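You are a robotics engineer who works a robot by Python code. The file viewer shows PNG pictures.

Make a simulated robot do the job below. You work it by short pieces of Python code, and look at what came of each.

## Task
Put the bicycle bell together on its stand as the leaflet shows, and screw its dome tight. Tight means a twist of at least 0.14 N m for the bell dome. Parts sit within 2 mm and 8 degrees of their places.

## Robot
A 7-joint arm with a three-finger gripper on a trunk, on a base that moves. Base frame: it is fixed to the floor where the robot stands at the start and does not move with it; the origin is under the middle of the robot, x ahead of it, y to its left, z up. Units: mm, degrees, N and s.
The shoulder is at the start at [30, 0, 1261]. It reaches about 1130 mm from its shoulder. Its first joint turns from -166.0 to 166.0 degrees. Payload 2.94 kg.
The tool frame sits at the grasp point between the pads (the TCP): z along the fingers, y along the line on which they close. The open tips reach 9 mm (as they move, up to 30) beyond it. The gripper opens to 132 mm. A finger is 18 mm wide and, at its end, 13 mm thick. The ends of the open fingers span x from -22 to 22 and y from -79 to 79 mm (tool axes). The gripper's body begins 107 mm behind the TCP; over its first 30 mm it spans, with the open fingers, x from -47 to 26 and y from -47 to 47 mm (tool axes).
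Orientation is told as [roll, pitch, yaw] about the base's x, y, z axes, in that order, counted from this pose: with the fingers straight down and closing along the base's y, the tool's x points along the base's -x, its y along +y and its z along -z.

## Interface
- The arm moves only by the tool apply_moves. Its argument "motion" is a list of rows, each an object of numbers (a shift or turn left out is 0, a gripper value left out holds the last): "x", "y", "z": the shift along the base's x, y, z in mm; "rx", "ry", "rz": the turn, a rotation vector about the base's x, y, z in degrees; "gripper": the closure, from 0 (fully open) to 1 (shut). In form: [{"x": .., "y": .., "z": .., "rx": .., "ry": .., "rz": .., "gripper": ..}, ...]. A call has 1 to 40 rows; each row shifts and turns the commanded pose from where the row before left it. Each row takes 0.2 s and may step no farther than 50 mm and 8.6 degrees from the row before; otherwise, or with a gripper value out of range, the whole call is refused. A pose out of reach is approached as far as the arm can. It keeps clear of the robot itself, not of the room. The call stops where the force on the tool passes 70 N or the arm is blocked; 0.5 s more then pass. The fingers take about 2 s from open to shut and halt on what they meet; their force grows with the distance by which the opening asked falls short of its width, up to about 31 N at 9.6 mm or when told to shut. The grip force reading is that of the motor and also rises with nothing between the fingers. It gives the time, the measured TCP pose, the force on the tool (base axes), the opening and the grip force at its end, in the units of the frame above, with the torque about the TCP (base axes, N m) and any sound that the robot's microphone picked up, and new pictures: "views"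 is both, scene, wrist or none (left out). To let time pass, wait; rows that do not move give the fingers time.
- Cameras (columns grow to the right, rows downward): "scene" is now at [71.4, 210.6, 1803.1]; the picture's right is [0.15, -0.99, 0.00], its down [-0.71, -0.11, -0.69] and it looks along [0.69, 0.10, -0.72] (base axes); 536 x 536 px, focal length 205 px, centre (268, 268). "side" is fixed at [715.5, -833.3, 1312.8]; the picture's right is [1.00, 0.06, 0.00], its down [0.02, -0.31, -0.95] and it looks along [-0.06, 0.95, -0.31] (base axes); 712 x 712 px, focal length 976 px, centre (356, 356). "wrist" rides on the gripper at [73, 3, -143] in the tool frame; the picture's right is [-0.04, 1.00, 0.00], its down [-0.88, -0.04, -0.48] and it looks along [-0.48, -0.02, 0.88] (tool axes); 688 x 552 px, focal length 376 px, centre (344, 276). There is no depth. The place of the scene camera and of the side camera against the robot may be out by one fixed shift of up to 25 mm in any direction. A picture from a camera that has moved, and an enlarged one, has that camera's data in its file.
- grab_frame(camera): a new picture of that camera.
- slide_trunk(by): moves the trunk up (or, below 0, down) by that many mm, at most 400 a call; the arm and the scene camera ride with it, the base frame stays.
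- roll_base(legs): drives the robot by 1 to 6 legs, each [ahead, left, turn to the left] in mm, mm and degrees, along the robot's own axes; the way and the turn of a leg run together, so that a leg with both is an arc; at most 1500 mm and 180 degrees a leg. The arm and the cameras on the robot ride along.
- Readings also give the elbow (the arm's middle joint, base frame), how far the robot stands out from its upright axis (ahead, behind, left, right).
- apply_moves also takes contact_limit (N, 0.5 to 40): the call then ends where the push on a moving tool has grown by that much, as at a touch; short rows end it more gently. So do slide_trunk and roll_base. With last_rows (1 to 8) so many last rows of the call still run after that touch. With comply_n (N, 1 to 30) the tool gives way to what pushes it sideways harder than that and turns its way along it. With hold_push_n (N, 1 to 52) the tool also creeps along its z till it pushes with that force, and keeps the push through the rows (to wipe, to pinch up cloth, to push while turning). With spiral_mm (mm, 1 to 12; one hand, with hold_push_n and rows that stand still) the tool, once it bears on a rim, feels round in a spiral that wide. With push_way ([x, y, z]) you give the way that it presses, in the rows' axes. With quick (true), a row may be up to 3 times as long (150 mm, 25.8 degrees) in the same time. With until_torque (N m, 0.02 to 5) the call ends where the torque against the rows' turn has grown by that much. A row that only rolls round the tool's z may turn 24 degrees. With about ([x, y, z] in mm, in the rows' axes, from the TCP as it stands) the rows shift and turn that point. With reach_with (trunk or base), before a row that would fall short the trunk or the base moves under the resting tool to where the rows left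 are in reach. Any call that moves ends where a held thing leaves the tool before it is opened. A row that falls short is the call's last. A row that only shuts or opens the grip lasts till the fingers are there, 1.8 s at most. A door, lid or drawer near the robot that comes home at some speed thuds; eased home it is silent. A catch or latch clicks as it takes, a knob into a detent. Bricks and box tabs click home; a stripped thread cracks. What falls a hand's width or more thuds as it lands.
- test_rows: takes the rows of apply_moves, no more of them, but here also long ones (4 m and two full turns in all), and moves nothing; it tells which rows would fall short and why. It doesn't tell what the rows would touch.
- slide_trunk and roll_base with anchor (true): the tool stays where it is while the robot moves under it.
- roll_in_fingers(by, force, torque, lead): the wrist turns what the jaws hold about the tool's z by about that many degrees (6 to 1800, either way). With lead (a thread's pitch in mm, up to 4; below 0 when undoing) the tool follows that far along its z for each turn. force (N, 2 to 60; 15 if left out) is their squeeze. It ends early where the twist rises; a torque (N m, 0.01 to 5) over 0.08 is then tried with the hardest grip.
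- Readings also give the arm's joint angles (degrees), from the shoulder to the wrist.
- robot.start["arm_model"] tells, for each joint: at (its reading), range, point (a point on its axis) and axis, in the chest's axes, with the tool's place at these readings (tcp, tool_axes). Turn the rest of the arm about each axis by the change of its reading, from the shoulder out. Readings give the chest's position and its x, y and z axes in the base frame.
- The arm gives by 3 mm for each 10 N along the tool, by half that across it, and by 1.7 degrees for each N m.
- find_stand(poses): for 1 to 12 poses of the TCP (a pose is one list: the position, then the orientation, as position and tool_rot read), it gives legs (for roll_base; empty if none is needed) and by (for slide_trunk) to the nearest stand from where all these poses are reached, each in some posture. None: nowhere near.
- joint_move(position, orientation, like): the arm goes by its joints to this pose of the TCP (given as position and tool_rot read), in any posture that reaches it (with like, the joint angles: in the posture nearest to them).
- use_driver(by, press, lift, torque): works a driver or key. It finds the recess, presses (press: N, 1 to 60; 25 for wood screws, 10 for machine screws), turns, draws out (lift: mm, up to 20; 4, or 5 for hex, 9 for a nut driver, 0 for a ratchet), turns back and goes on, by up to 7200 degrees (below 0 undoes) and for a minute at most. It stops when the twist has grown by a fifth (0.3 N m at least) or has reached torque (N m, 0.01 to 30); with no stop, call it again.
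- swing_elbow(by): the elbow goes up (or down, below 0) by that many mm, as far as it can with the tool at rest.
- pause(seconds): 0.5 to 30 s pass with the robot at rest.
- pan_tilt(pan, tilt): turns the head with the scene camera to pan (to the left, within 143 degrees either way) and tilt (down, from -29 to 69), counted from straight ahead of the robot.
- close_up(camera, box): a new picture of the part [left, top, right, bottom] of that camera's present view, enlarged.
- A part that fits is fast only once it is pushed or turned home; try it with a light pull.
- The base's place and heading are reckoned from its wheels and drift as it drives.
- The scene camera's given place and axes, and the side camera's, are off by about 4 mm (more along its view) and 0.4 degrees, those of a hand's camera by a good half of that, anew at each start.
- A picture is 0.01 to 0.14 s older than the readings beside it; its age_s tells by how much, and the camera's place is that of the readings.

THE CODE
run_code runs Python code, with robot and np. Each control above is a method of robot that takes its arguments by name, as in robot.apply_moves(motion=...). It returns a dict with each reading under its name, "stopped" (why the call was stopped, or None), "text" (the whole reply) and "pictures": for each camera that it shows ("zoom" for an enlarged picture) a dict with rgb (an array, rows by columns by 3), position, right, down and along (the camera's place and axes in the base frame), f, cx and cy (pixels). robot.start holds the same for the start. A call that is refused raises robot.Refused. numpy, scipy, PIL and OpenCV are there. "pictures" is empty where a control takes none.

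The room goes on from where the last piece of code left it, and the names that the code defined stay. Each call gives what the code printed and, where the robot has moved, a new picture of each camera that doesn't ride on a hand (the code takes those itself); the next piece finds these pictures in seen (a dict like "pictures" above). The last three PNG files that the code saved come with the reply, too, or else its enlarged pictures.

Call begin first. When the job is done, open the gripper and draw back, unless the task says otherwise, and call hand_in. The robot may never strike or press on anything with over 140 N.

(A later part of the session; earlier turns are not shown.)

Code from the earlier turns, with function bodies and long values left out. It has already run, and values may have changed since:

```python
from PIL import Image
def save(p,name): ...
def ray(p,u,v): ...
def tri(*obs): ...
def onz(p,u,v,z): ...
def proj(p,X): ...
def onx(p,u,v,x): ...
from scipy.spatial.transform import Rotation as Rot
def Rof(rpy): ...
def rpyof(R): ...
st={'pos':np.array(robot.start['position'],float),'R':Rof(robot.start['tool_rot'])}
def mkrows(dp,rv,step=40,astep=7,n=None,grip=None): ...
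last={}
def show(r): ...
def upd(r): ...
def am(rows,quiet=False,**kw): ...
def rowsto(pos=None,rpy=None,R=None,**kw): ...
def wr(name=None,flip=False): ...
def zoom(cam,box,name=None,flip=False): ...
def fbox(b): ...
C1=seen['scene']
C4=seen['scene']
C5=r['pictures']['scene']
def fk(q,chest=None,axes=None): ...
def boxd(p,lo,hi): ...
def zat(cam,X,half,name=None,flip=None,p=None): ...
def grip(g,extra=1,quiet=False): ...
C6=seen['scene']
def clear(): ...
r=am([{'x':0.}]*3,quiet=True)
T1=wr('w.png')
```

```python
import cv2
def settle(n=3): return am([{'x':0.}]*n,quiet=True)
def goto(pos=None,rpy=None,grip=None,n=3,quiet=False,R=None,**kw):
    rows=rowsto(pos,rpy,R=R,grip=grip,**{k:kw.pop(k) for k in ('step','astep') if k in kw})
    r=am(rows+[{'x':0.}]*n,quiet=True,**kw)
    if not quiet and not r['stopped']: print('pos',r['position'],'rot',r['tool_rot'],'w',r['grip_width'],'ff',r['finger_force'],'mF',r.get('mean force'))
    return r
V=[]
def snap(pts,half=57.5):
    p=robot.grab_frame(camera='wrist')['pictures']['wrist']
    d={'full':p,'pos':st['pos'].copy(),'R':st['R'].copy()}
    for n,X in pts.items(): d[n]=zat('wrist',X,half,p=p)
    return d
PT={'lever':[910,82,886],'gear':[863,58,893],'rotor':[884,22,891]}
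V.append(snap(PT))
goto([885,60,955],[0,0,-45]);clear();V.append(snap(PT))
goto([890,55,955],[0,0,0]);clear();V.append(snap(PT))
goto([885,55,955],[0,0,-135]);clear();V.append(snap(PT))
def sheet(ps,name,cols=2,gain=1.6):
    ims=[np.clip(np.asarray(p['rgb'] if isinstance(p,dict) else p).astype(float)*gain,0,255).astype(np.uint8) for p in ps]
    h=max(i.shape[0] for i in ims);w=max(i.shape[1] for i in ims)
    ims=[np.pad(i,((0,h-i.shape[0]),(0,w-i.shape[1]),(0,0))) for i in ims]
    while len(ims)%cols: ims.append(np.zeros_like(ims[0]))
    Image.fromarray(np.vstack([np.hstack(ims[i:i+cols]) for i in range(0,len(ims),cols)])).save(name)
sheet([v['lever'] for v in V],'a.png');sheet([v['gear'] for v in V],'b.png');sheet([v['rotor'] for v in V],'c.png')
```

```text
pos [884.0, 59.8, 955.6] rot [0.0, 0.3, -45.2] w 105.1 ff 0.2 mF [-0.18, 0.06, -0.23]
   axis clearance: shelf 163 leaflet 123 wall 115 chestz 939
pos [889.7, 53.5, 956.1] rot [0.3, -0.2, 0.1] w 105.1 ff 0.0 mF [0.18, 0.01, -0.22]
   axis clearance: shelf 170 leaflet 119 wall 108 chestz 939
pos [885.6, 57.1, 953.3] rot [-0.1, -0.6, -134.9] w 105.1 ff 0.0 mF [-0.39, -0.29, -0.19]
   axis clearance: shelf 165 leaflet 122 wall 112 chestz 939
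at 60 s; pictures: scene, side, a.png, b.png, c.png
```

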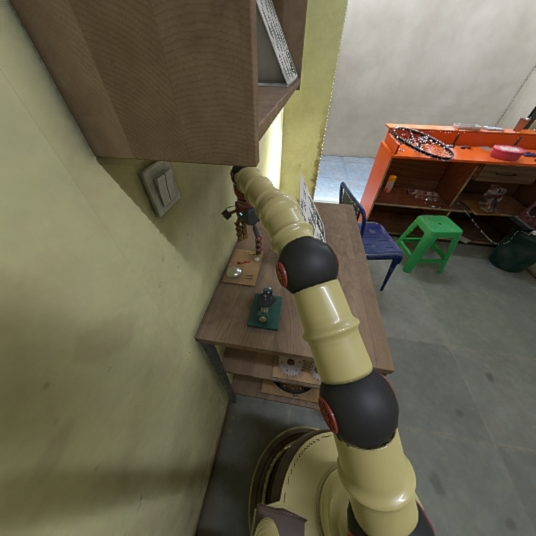

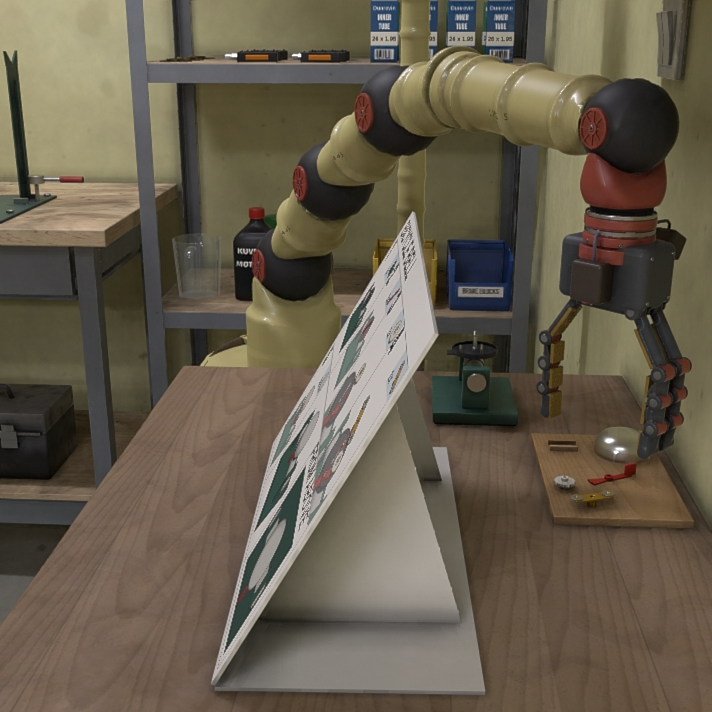

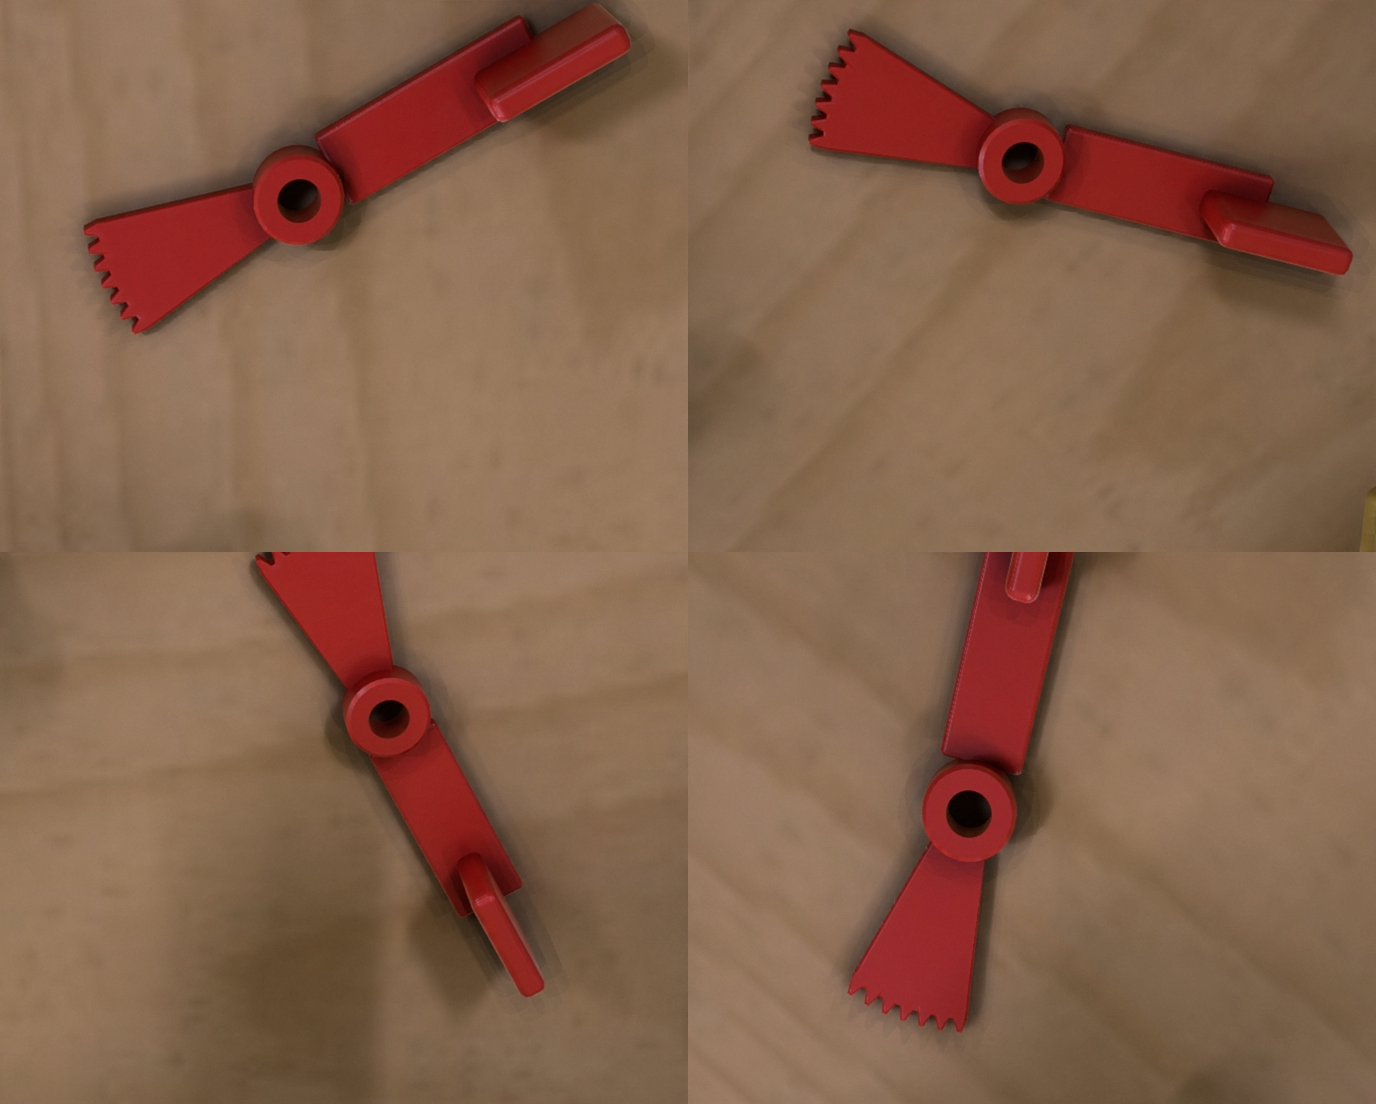

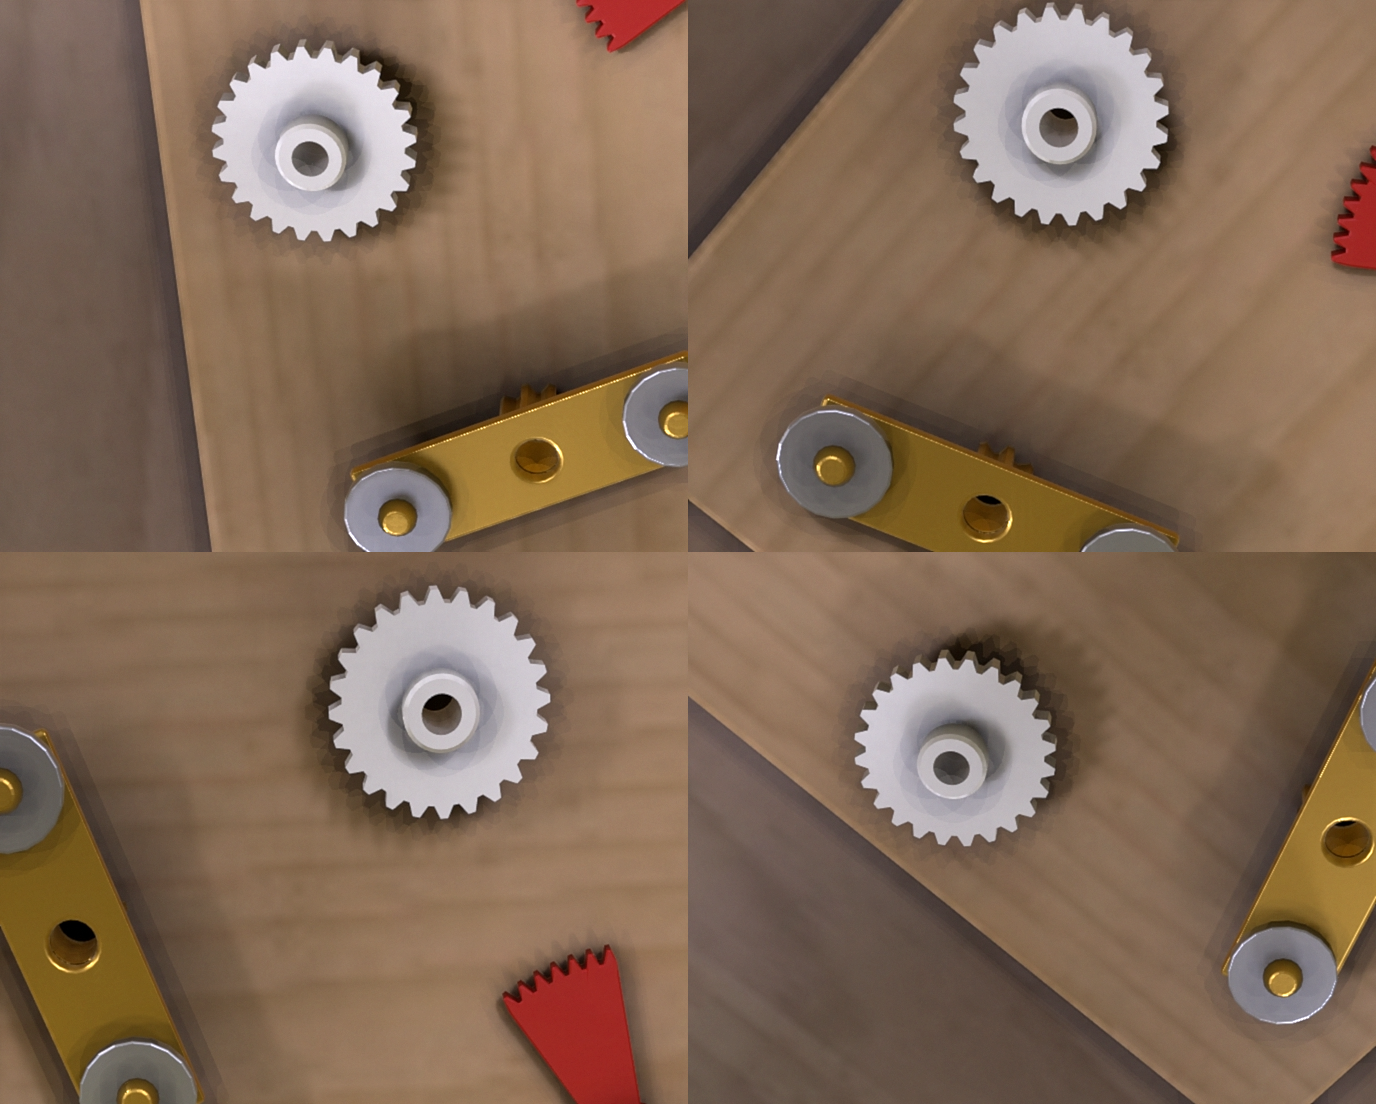

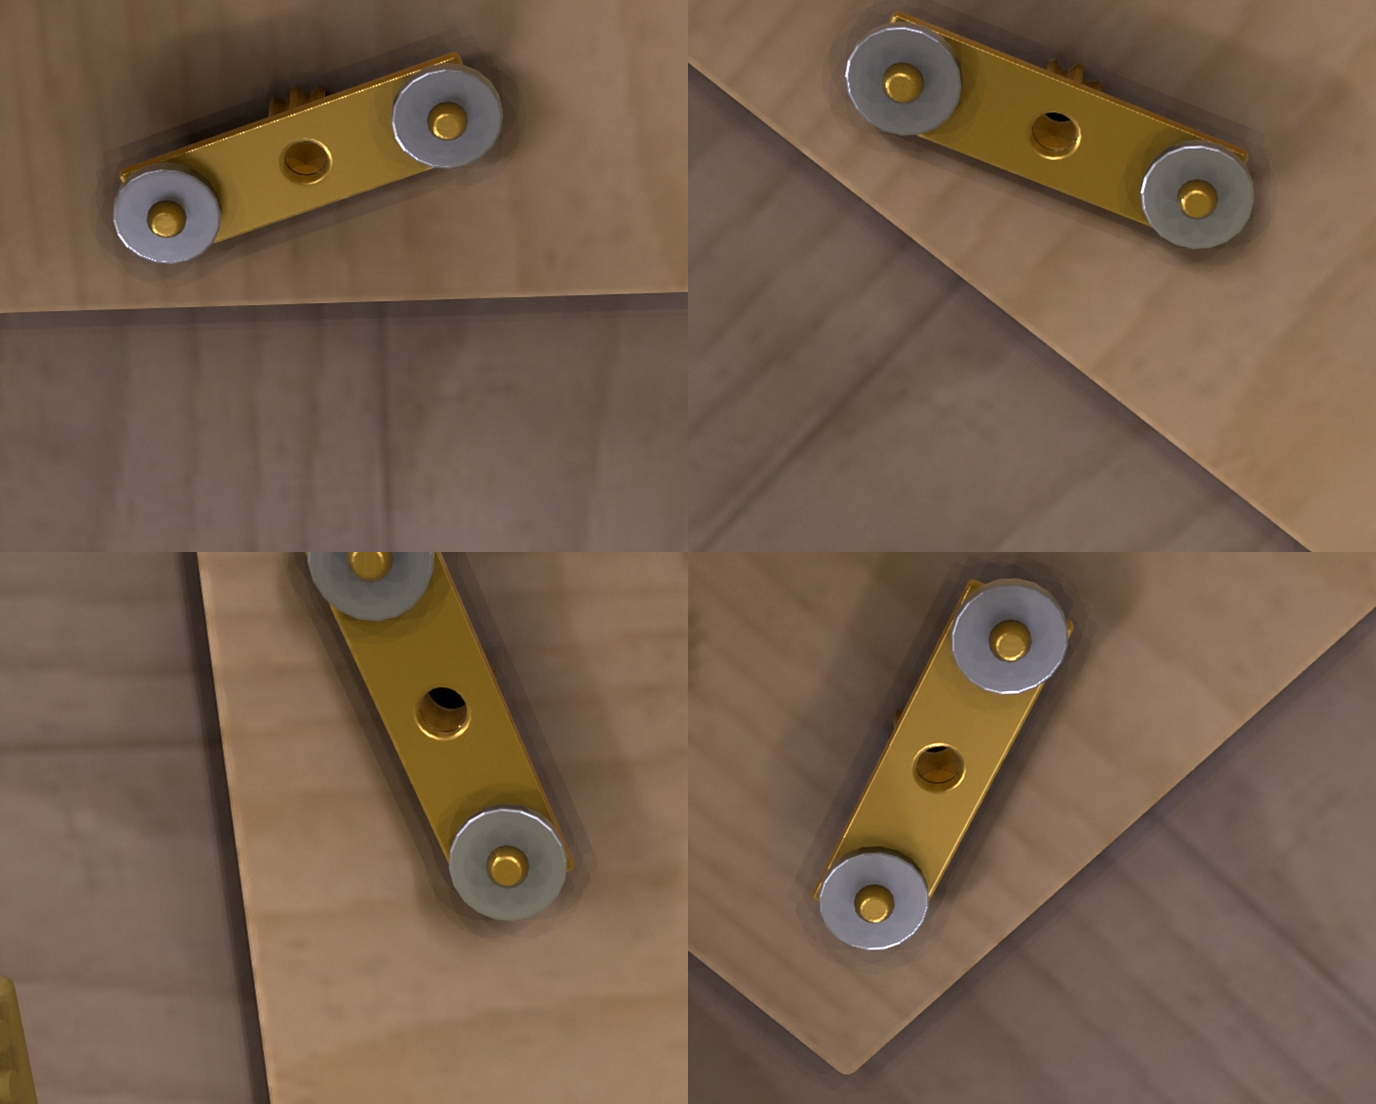

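```python
OB={'lh':('lever',[(298,201),(334,163),(389,167),(281,262)]),
'gh':('gear',[(310,159),(371,127),(441,162),(263,216)]),
'rh':('rotor',[(307,162),(368,135),(442,161),(251,216)]),
'rA':('rotor',[(166,222),(214,85),(370,10),(186,355)]),
'rB':('rotor',[(448,124),(509,203),(507,317),(323,92)]),
'pi':('lever',[(497,112),(538,235),(484,344),(335,46)]),
'po':('lever',[(623,39),(660,263),(535,441),None]),
's1':('lever',[(85,229),(162,33),(256,9),(162,440)]),
's2':('lever',[(137,331),(122,145),None,(273,477)])}
for k,(n,uv) in OB.items():
    print(k,tri(*[(v[n],*u) for v,u in zip(V,uv) if u]))
for v in V:
    p=v['full'];Rc=np.array([p['right'],p['down'],p['along']]).T
    print(v['R'].T@(p['position']-v['pos']),(v['R'].T@Rc).round(4).tolist(), v['lever']['position']-p['position'])
```

```text
lh (array([905.1,  87. , 872.8]), [1.8, 0.8, 2.0, 1.2])
gh (array([857.4,  66.4, 879.3]), [1.9, 0.9, 1.9, 1.1])
rh (array([878.7,  29.7, 877.1]), [1.9, 0.8, 1.9, 1.0])
rA (array([862.9,  24.3, 879.9]), [1.8, 0.8, 1.8, 1.0])
rB (array([894.2,  35. , 880. ]), [1.8, 0.7, 2.0, 1.1])
pi (array([923.1,  96.5, 880.4]), [2.0, 0.9, 2.3, 1.4])
po (array([934.7, 103.2, 880.5]), [2.1, 0.6, 1.7])
s1 (array([885. ,  80.9, 865. ]), [1.2, 3.6, 6.9, 3.0])
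s2 (array([889. ,  72.9, 870. ]), [1.2, 1.3, 0.9])
[  72.10652243    3.17217798 -143.81194912] [[-0.0435, -0.8793, -0.4744], [0.9991, -0.039, -0.0192], [-0.0016, -0.4748, 0.8801]] [0. 0. 0.]
[  73.6649604     2.07896022 -143.9162657 ] [[-0.043, -0.8789, -0.4752], [0.999, -0.0388, -0.0186], [-0.0021, -0.4756, 0.8797]] [0. 0. 0.]
[  73.50027332    2.87397683 -142.24433233] [[-0.0415, -0.8795, -0.4742], [0.9991, -0.037, -0.0187], [-0.001, -0.4745, 0.8802]] [0. 0. 0.]
[  71.75767661    3.55546377 -142.86568701] [[-0.0415, -0.8801, -0.4729], [0.9992, -0.0358, -0.0209], [0.0015, -0.4733, 0.8808]] [0. 0. 0.]
at 60 s; pictures: none, as the robot has not moved
```

```python
from scipy.optimize import least_squares
CAM_T=np.array([73,3,-143.]);CAM_R=Rot.from_matrix(np.array([[-0.0424,-0.8795,-0.4742],[0.9991,-0.0377,-0.0194],[-0.0008,-0.4746,0.8802]])).as_matrix()
def corr(p,x):
    Rc=np.array([p['right'],p['down'],p['along']]).T
    Rt=Rc@CAM_R.T
    q={k:v for k,v in p.items()}
    q['position']=np.array(p['position'])+Rt@x[:3]
    Rn=Rc@Rot.from_rotvec(np.radians(x[3:6])).as_matrix()
    q['right'],q['down'],q['along']=Rn.T
    return q
def prj(p,X):
    d=np.array(X,float)-np.array(p['position']);z=d@np.array(p['along'])
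    return np.array([p['cx']+p['f']*(d@np.array(p['right']))/z,p['cy']+p['f']*(d@np.array(p['down']))/z])
OBS=[]
for k,(n,uv) in OB.items():
    if k in('s1','s2'): continue
    for v,u in zip(V,uv):
        if u: OBS.append((k,v[n],u))
def ba(OBS,verbose=True):
    names=sorted(set(o[0] for o in OBS))
    X0=np.concatenate([tri(*[(p,*u) for k,p,u in OBS if k==n])[0] for n in names])
    def res(z):
        x=z[:6];r=[]
        for k,p,u in OBS:
            i=names.index(k);r+=list((prj(corr(p,x),z[6+3*i:9+3*i])-u)/1.5)
        return np.array(r+list(x[:3]/2.5)+list(x[3:]/0.25))
    s=least_squares(res,np.concatenate([np.zeros(6),X0]))
    if verbose:
        print('cal',s.x[:6].round(2),'sd',np.sqrt(np.diag(np.linalg.inv(s.jac.T@s.jac)))[:6].round(2))
        r=s.fun[:-6].reshape(-1,2)*1.5
        for i,n in enumerate(names): print(n,s.x[6+3*i:9+3*i].round(2),[tuple(r[j].round(0)) for j,o in enumerate(OBS) if o[0]==n])
    return s.x[:6],{n:s.x[6+3*i:9+3*i] for i,n in enumerate(names)}
np.set_printoptions(suppress=True,legacy='1.25')
CAL,P3=ba(OBS)
```

```text
cal [-2.63 -0.11 -1.19 -0.61 -0.73  1.98] sd [0.68 0.75 2.46 0.18 0.19 0.19]
gh [858.55  66.44 894.75] [(-5.0, -0.0), (2.0, 2.0), (1.0, -1.0), (3.0, -1.0)]
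lh [904.    84.09 888.9 ] [(-4.0, 1.0), (2.0, 1.0), (1.0, -0.0), (3.0, -1.0)]
pi [921.25  92.45 896.03] [(-6.0, 1.0), (0.0, -0.0), (-0.0, 3.0), (2.0, -3.0)]
po [932.61  97.9  895.71] [(-2.0, -1.0), (1.0, 2.0), (-1.0, -1.0)]
rA [862.19  26.89 895.79] [(-5.0, -1.0), (3.0, 2.0), (0.0, -1.0), (2.0, -0.0)]
rB [891.91  35.76 895.7 ] [(-5.0, -0.0), (2.0, -0.0), (0.0, 1.0), (4.0, -0.0)]
rh [877.16  31.29 893.08] [(-5.0, -1.0), (1.0, 1.0), (1.0, 1.0), (4.0, -1.0)]
at 60 s; pictures: none, as the robot has not moved
```

```python
def shift(p,d):
    q=dict(p);q['position']=np.array(p['position'])+d[:3]
    Rr=Rot.from_rotvec(np.radians(d[3:6])).as_matrix()
    for k in('right','down','along'): q[k]=Rr@np.array(p[k])
    return q
def ba(OBS,verbose=True,x0=None,sx=(2.5,0.25),sv=(0.5,0.08)):
    names=sorted(set(o[0] for o in OBS))
    vk=lambda p:tuple(np.round(p['position'],1))
    views=[]
    for o in OBS:
        if vk(o[1]) not in views: views.append(vk(o[1]))
    x0=np.zeros(6) if x0 is None else x0
    X0=np.concatenate([tri(*[(p,*u) for k,p,u in OBS if k==n])[0] for n in names]);nb=6+len(X0)
    def res(z):
        x=z[:6];r=[];D=z[nb:].reshape(-1,6)
        for k,p,u in OBS:
            i=names.index(k);r+=list((prj(shift(corr(p,x),D[views.index(vk(p))]),z[6+3*i:9+3*i])-u)/1.2)
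        return np.array(r+list((x-x0)[:3]/sx[0])+list((x-x0)[3:]/sx[1])+list((D[:,:3]/sv[0]).ravel())+list((D[:,3:]/sv[1]).ravel()))
    s=least_squares(res,np.concatenate([x0,X0,np.zeros(6*len(views))]))
    sd=np.sqrt(np.diag(np.linalg.inv(s.jac.T@s.jac)))
    if verbose:
        print('cal',s.x[:6].round(2),'sd',sd[:6].round(2),'cost',round(s.cost,1))
        r=s.fun[:2*len(OBS)].reshape(-1,2)*1.2
        for i,n in enumerate(names): print(n,s.x[6+3*i:9+3*i].round(2),sd[6+3*i:9+3*i].round(1),[tuple(r[j].round(0)) for j,o in enumerate(OBS) if o[0]==n])
        print(s.x[nb:].reshape(-1,6).round(2))
    return s.x[:6],{n:s.x[6+3*i:9+3*i] for i,n in enumerate(names)}
CAL,P3=ba(OBS)
```

```text
cal [-0.72 -1.89 -0.01 -0.16  0.01  0.08] sd [2.08 0.87 2.5  0.19 0.21 0.24] cost 12.7
gh [856.8   65.82 883.32] [1.  0.5 6.6] [(-0.0, 0.0), (-0.0, 0.0), (0.0, -0.0), (0.0, -0.0)]
lh [903.72  85.95 876.67] [0.6 0.9 6.8] [(1.0, 0.0), (1.0, -0.0), (-0.0, -1.0), (0.0, 0.0)]
pi [921.53  95.31 884.04] [1.  1.1 6.7] [(-1.0, -0.0), (-1.0, -1.0), (-2.0, 3.0), (-1.0, -1.0)]
po [932.74 101.48 884.59] [1.3 1.3 6.7] [(0.0, -0.0), (-0.0, 1.0), (1.0, -1.0)]
rA [862.12  24.45 883.95] [0.9 1.1 6.7] [(0.0, 0.0), (1.0, 1.0), (-0.0, -1.0), (-0.0, 0.0)]
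rB [892.93  34.85 883.79] [0.4 0.8 6.7] [(-0.0, 0.0), (0.0, -1.0), (-0.0, 0.0), (0.0, 0.0)]
rh [877.63  29.62 881.04] [0.5 0.9 6.7] [(-0.0, -0.0), (-1.0, 0.0), (1.0, 0.0), (1.0, -0.0)]
[[-0.62  0.27 -0.14  0.03  0.06 -0.01]
 [ 0.23 -0.15 -0.45 -0.    0.    0.02]
 [ 0.08  0.11  0.25  0.02 -0.03 -0.07]
 [ 0.31 -0.23  0.34 -0.04 -0.02  0.05]]
at 60 s; pictures: none, as the robot has not moved
```

```python
print('wall',onz(T1,503,220,862),onz(T1,460,440,862),onz(T1,530,30,862))
goto([930,35,930],[0,0,-90],grip=0.9);clear()
Sa=zat('side',[905,50,895],75,'a.png')
Wb=wr('w.png')
```

```text
wall [989.8  53.4 862. ] [ 983.3 -161.4  862. ] [987.7 158.4 862. ]
pos [930.7, 33.0, 931.4] rot [-0.3, 0.9, -90.0] w 13.4 ff 0.0 mF [0.19, -0.17, 0.24]
   axis clearance: shelf 202 leaflet 102 wall 68 chestz 938
at 63 s; pictures: scene, side, a.png, w.png
```

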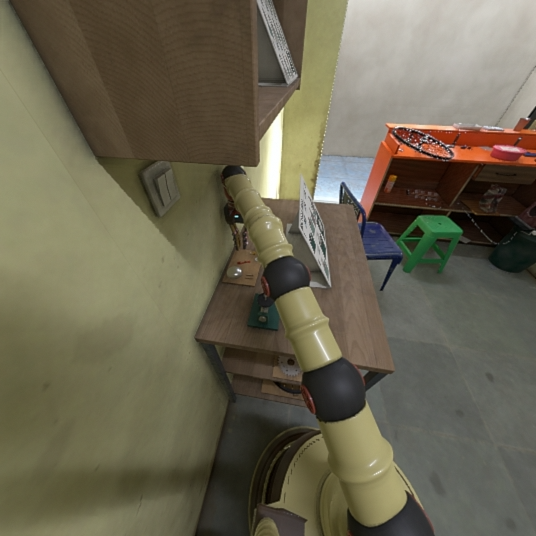

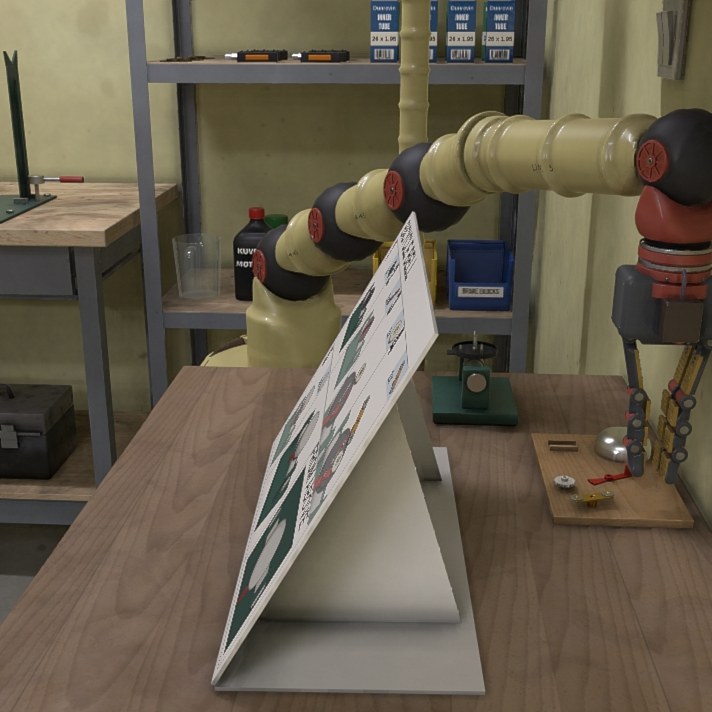

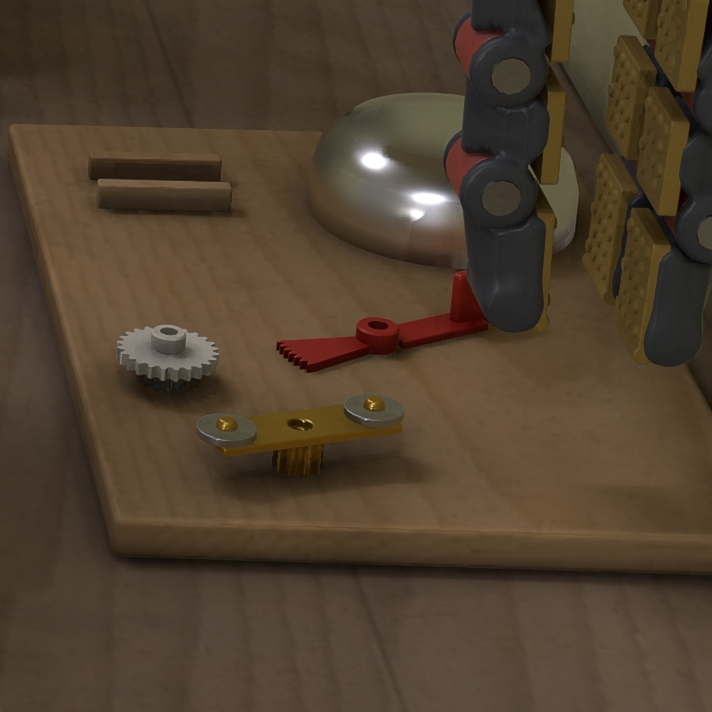

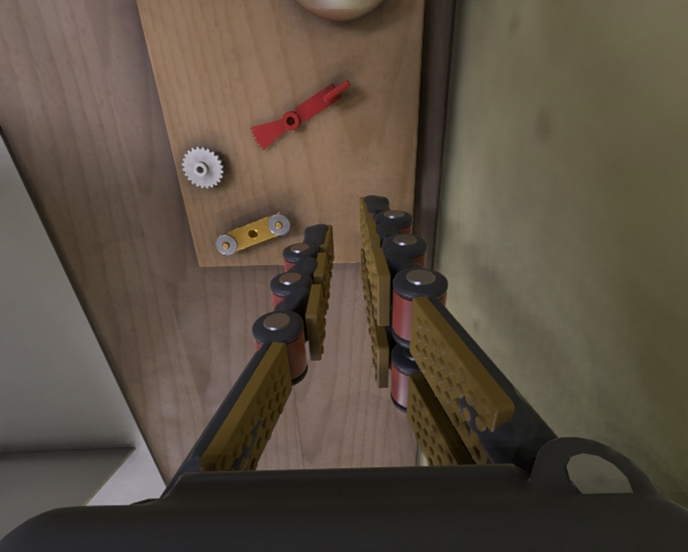

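```python
goto([921,54,916],[0,0,-90]);clear()
r=am([{'z':-0.6}]*35,contact_limit=2.0)
r=settle(3);show(r)
Sb=zat('side',[905,50,895],75,'a.png')
Wb=wr('w.png');touch1=st['pos'].copy()
```

```text
pos [920.3, 54.9, 915.2] rot [0.3, -0.5, -90.0] w 13.4 ff 0.0 mF [-0.03, -0.08, -0.15]
   axis clearance: shelf 191 leaflet 116 wall 79 chestz 938
t 71.6 pos [920.3, 56.5, 898.7] rot [0.3, -0.5, -90.0] F [0.5, -1.0, 0.3] T [-0.04, 0.02, 0.0] w 13.4 ff 0.0 stop stopped in row 33: the force on the tool changed by as much as was asked; the commanded pose now lies on the row's line, as far along as the tool got
   q [-32.7, 48.1, 6.5, 43.0, 0.0, 81.5, 31.3] elb [695.7, 417.4, 1185.2]
   >> joints allow a turn about the tool's z of: [140.0, -200.0]
   >> stopped in row 33: the force on the tool changed by as much as was asked; the commanded pose now lies on the row's line, as far along as the tool got
t 72.3 pos [920.9, 54.6, 896.6] rot [0.3, -0.5, -90.0] F [-0.5, 0.7, 0.4] T [0.05, -0.01, -0.01] w 13.4 ff 0.0 stop None
   q [-32.7, 48.2, 6.4, 42.8, 0.0, 81.6, 31.3] elb [698.2, 418.3, 1183.9]
   >> mean force: [0.23, 0.42, 0.34]
   >> joints allow a turn about the tool's z of: [140.0, -200.0]
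at 72 s; pictures: scene, side, a.png, w.png
```

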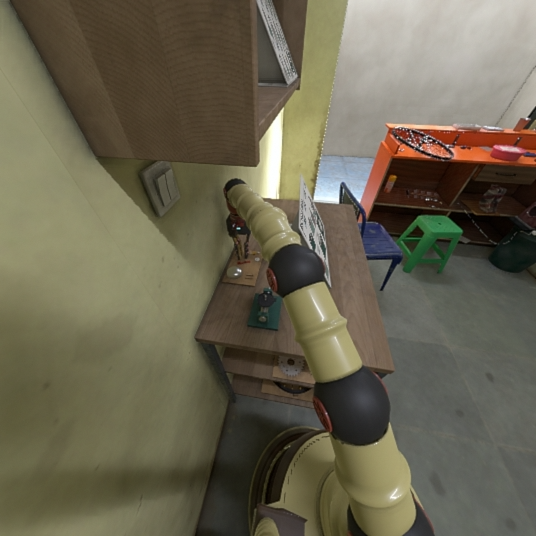

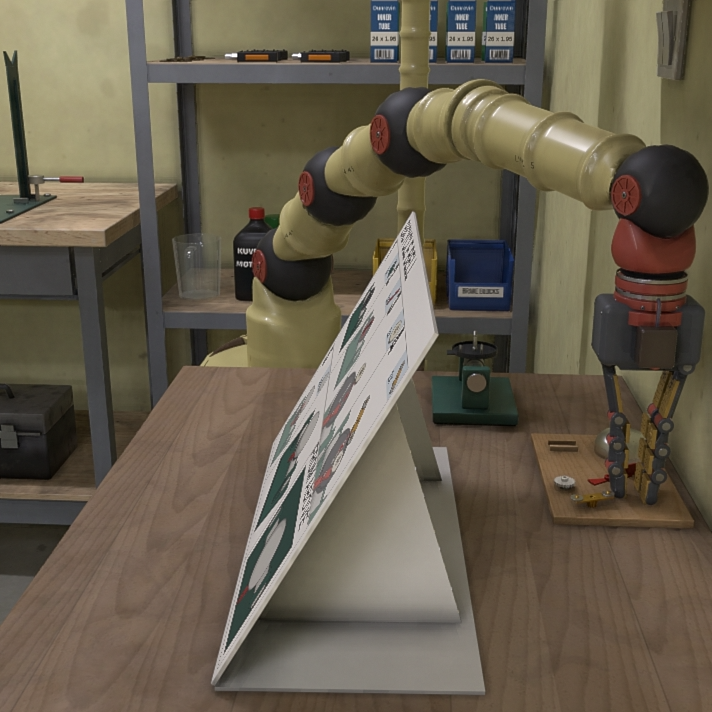

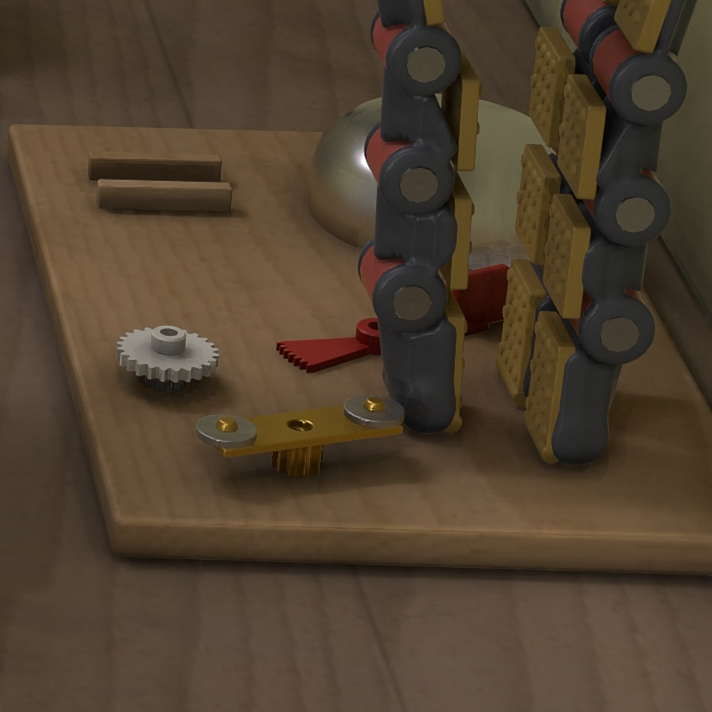

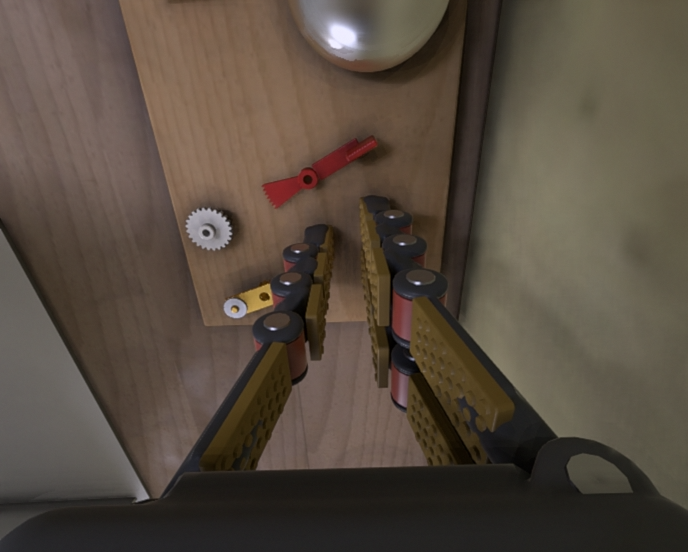

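```python
def campose(p=None):
    if p is None: p=robot.grab_frame(camera='wrist')['pictures']['wrist']
    Rc=np.array([p['right'],p['down'],p['along']]).T
    Rt=Rc@CAM_R.T
    return np.array(p['position'])-Rt@CAM_T,Rt
def rel(x=0,y=0,z=0,rx=0,ry=0,rz=0,n=4,m=1,g=None,**kw):
    rows=mkrows([x,y,z],[rx,ry,rz],n=m,grip=g)+[{'x':0.}]*n
    r=am(rows,quiet=True,**kw)
    c,Rt=campose()
    print('pos',r['position'],'cam-tcp',c.round(1),rpyof(Rt).round(2),'mF',r.get('mean force'),'w',r['grip_width'],'ff',r['finger_force'])
    return r
rel()
rel()
for i in range(3):
    r=rel(z=-0.5)
    if r['mean force'][2]>4: break
```

```text
pos [920.9, 54.6, 896.6] cam-tcp [920.2  54.5 896.7] [  0.32  -0.62 -90.11] mF [0.27, 0.09, 0.15] w 13.4 ff 0.1
pos [920.9, 54.6, 896.6] cam-tcp [920.2  54.5 896.7] [  0.32  -0.63 -90.11] mF [-0.14, -0.18, 0.35] w 13.4 ff 0.0
pos [920.8, 54.7, 896.6] cam-tcp [920.1  54.6 896.6] [  0.31  -0.66 -90.11] mF [-0.27, -1.01, 2.29] w 13.4 ff 0.0
pos [920.8, 54.7, 896.5] cam-tcp [920.1  54.6 896.6] [  0.3   -0.65 -90.11] mF [0.31, -1.56, 2.68] w 13.4 ff 0.1
pos [920.8, 54.7, 896.5] cam-tcp [920.5  55.2 896.7] [  0.25  -0.67 -89.97] mF [-0.11, 1.16, 4.42] w 13.4 ff 0.1
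at 78 s; pictures: scene, side
```

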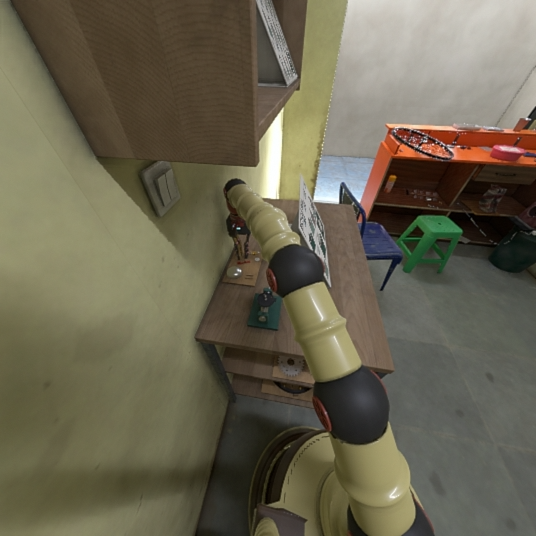

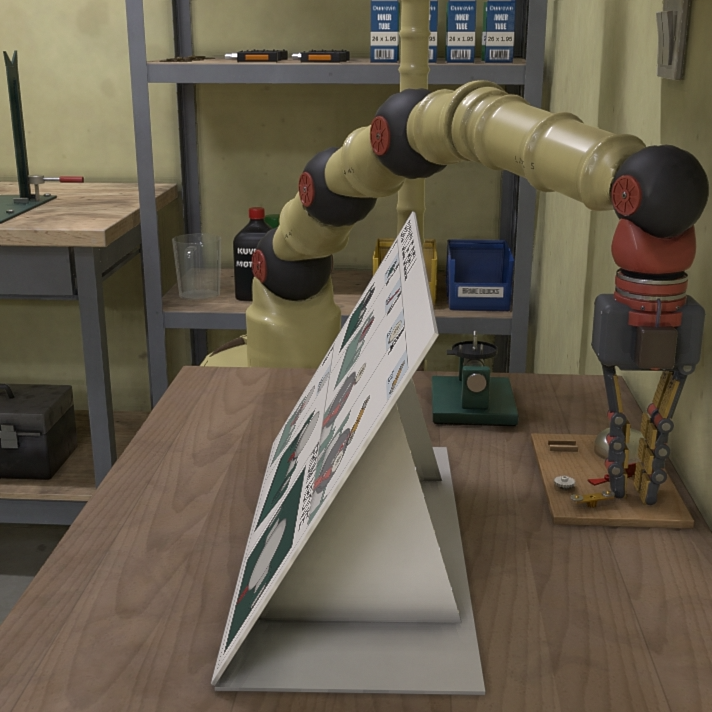

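```python
rel(z=25,m=2)
goto([905,75,930],[0,0,-90],grip=0.35)
PT={'lever':[908,88,873],'gear':[857,66,879],'rotor':[878,30,877]}
V.append(snap(PT))
goto([880,45,925],[0,0,-20])
V.append(snap(PT))
sheet([V[i][n] for n in ('lever','gear','rotor') for i in (4,5)],'a.png')
goto([880,130,960],[0,0,-20],grip=0.75);clear()
Sc=zoom('side',[540,425,659,544]);Image.fromarray(Sc['rgb']).resize((1424,1424),Image.BICUBIC).save('b.png')
```

```text
pos [920.5, 55.2, 920.1] cam-tcp [920.   55.5 919.8] [  0.29  -0.58 -90.04] mF [-0.06, 0.22, 0.25] w 13.4 ff 0.2
pos [904.1, 76.2, 930.9] rot [-0.1, 0.2, -90.1] w 85.3 ff 0.0 mF [-0.44, 0.21, -0.28]
pos [881.9, 43.6, 924.6] rot [0.0, 0.0, -19.6] w 85.3 ff 0.1 mF [-0.14, -0.4, -0.3]
pos [879.2, 130.5, 961.3] rot [0.4, -0.2, -20.3] w 33.6 ff 0.0 mF [0.16, 0.28, -0.28]
   axis clearance: shelf 113 leaflet 137 wall 121 chestz 939
at 85 s; pictures: scene, side, a.png, b.png
```

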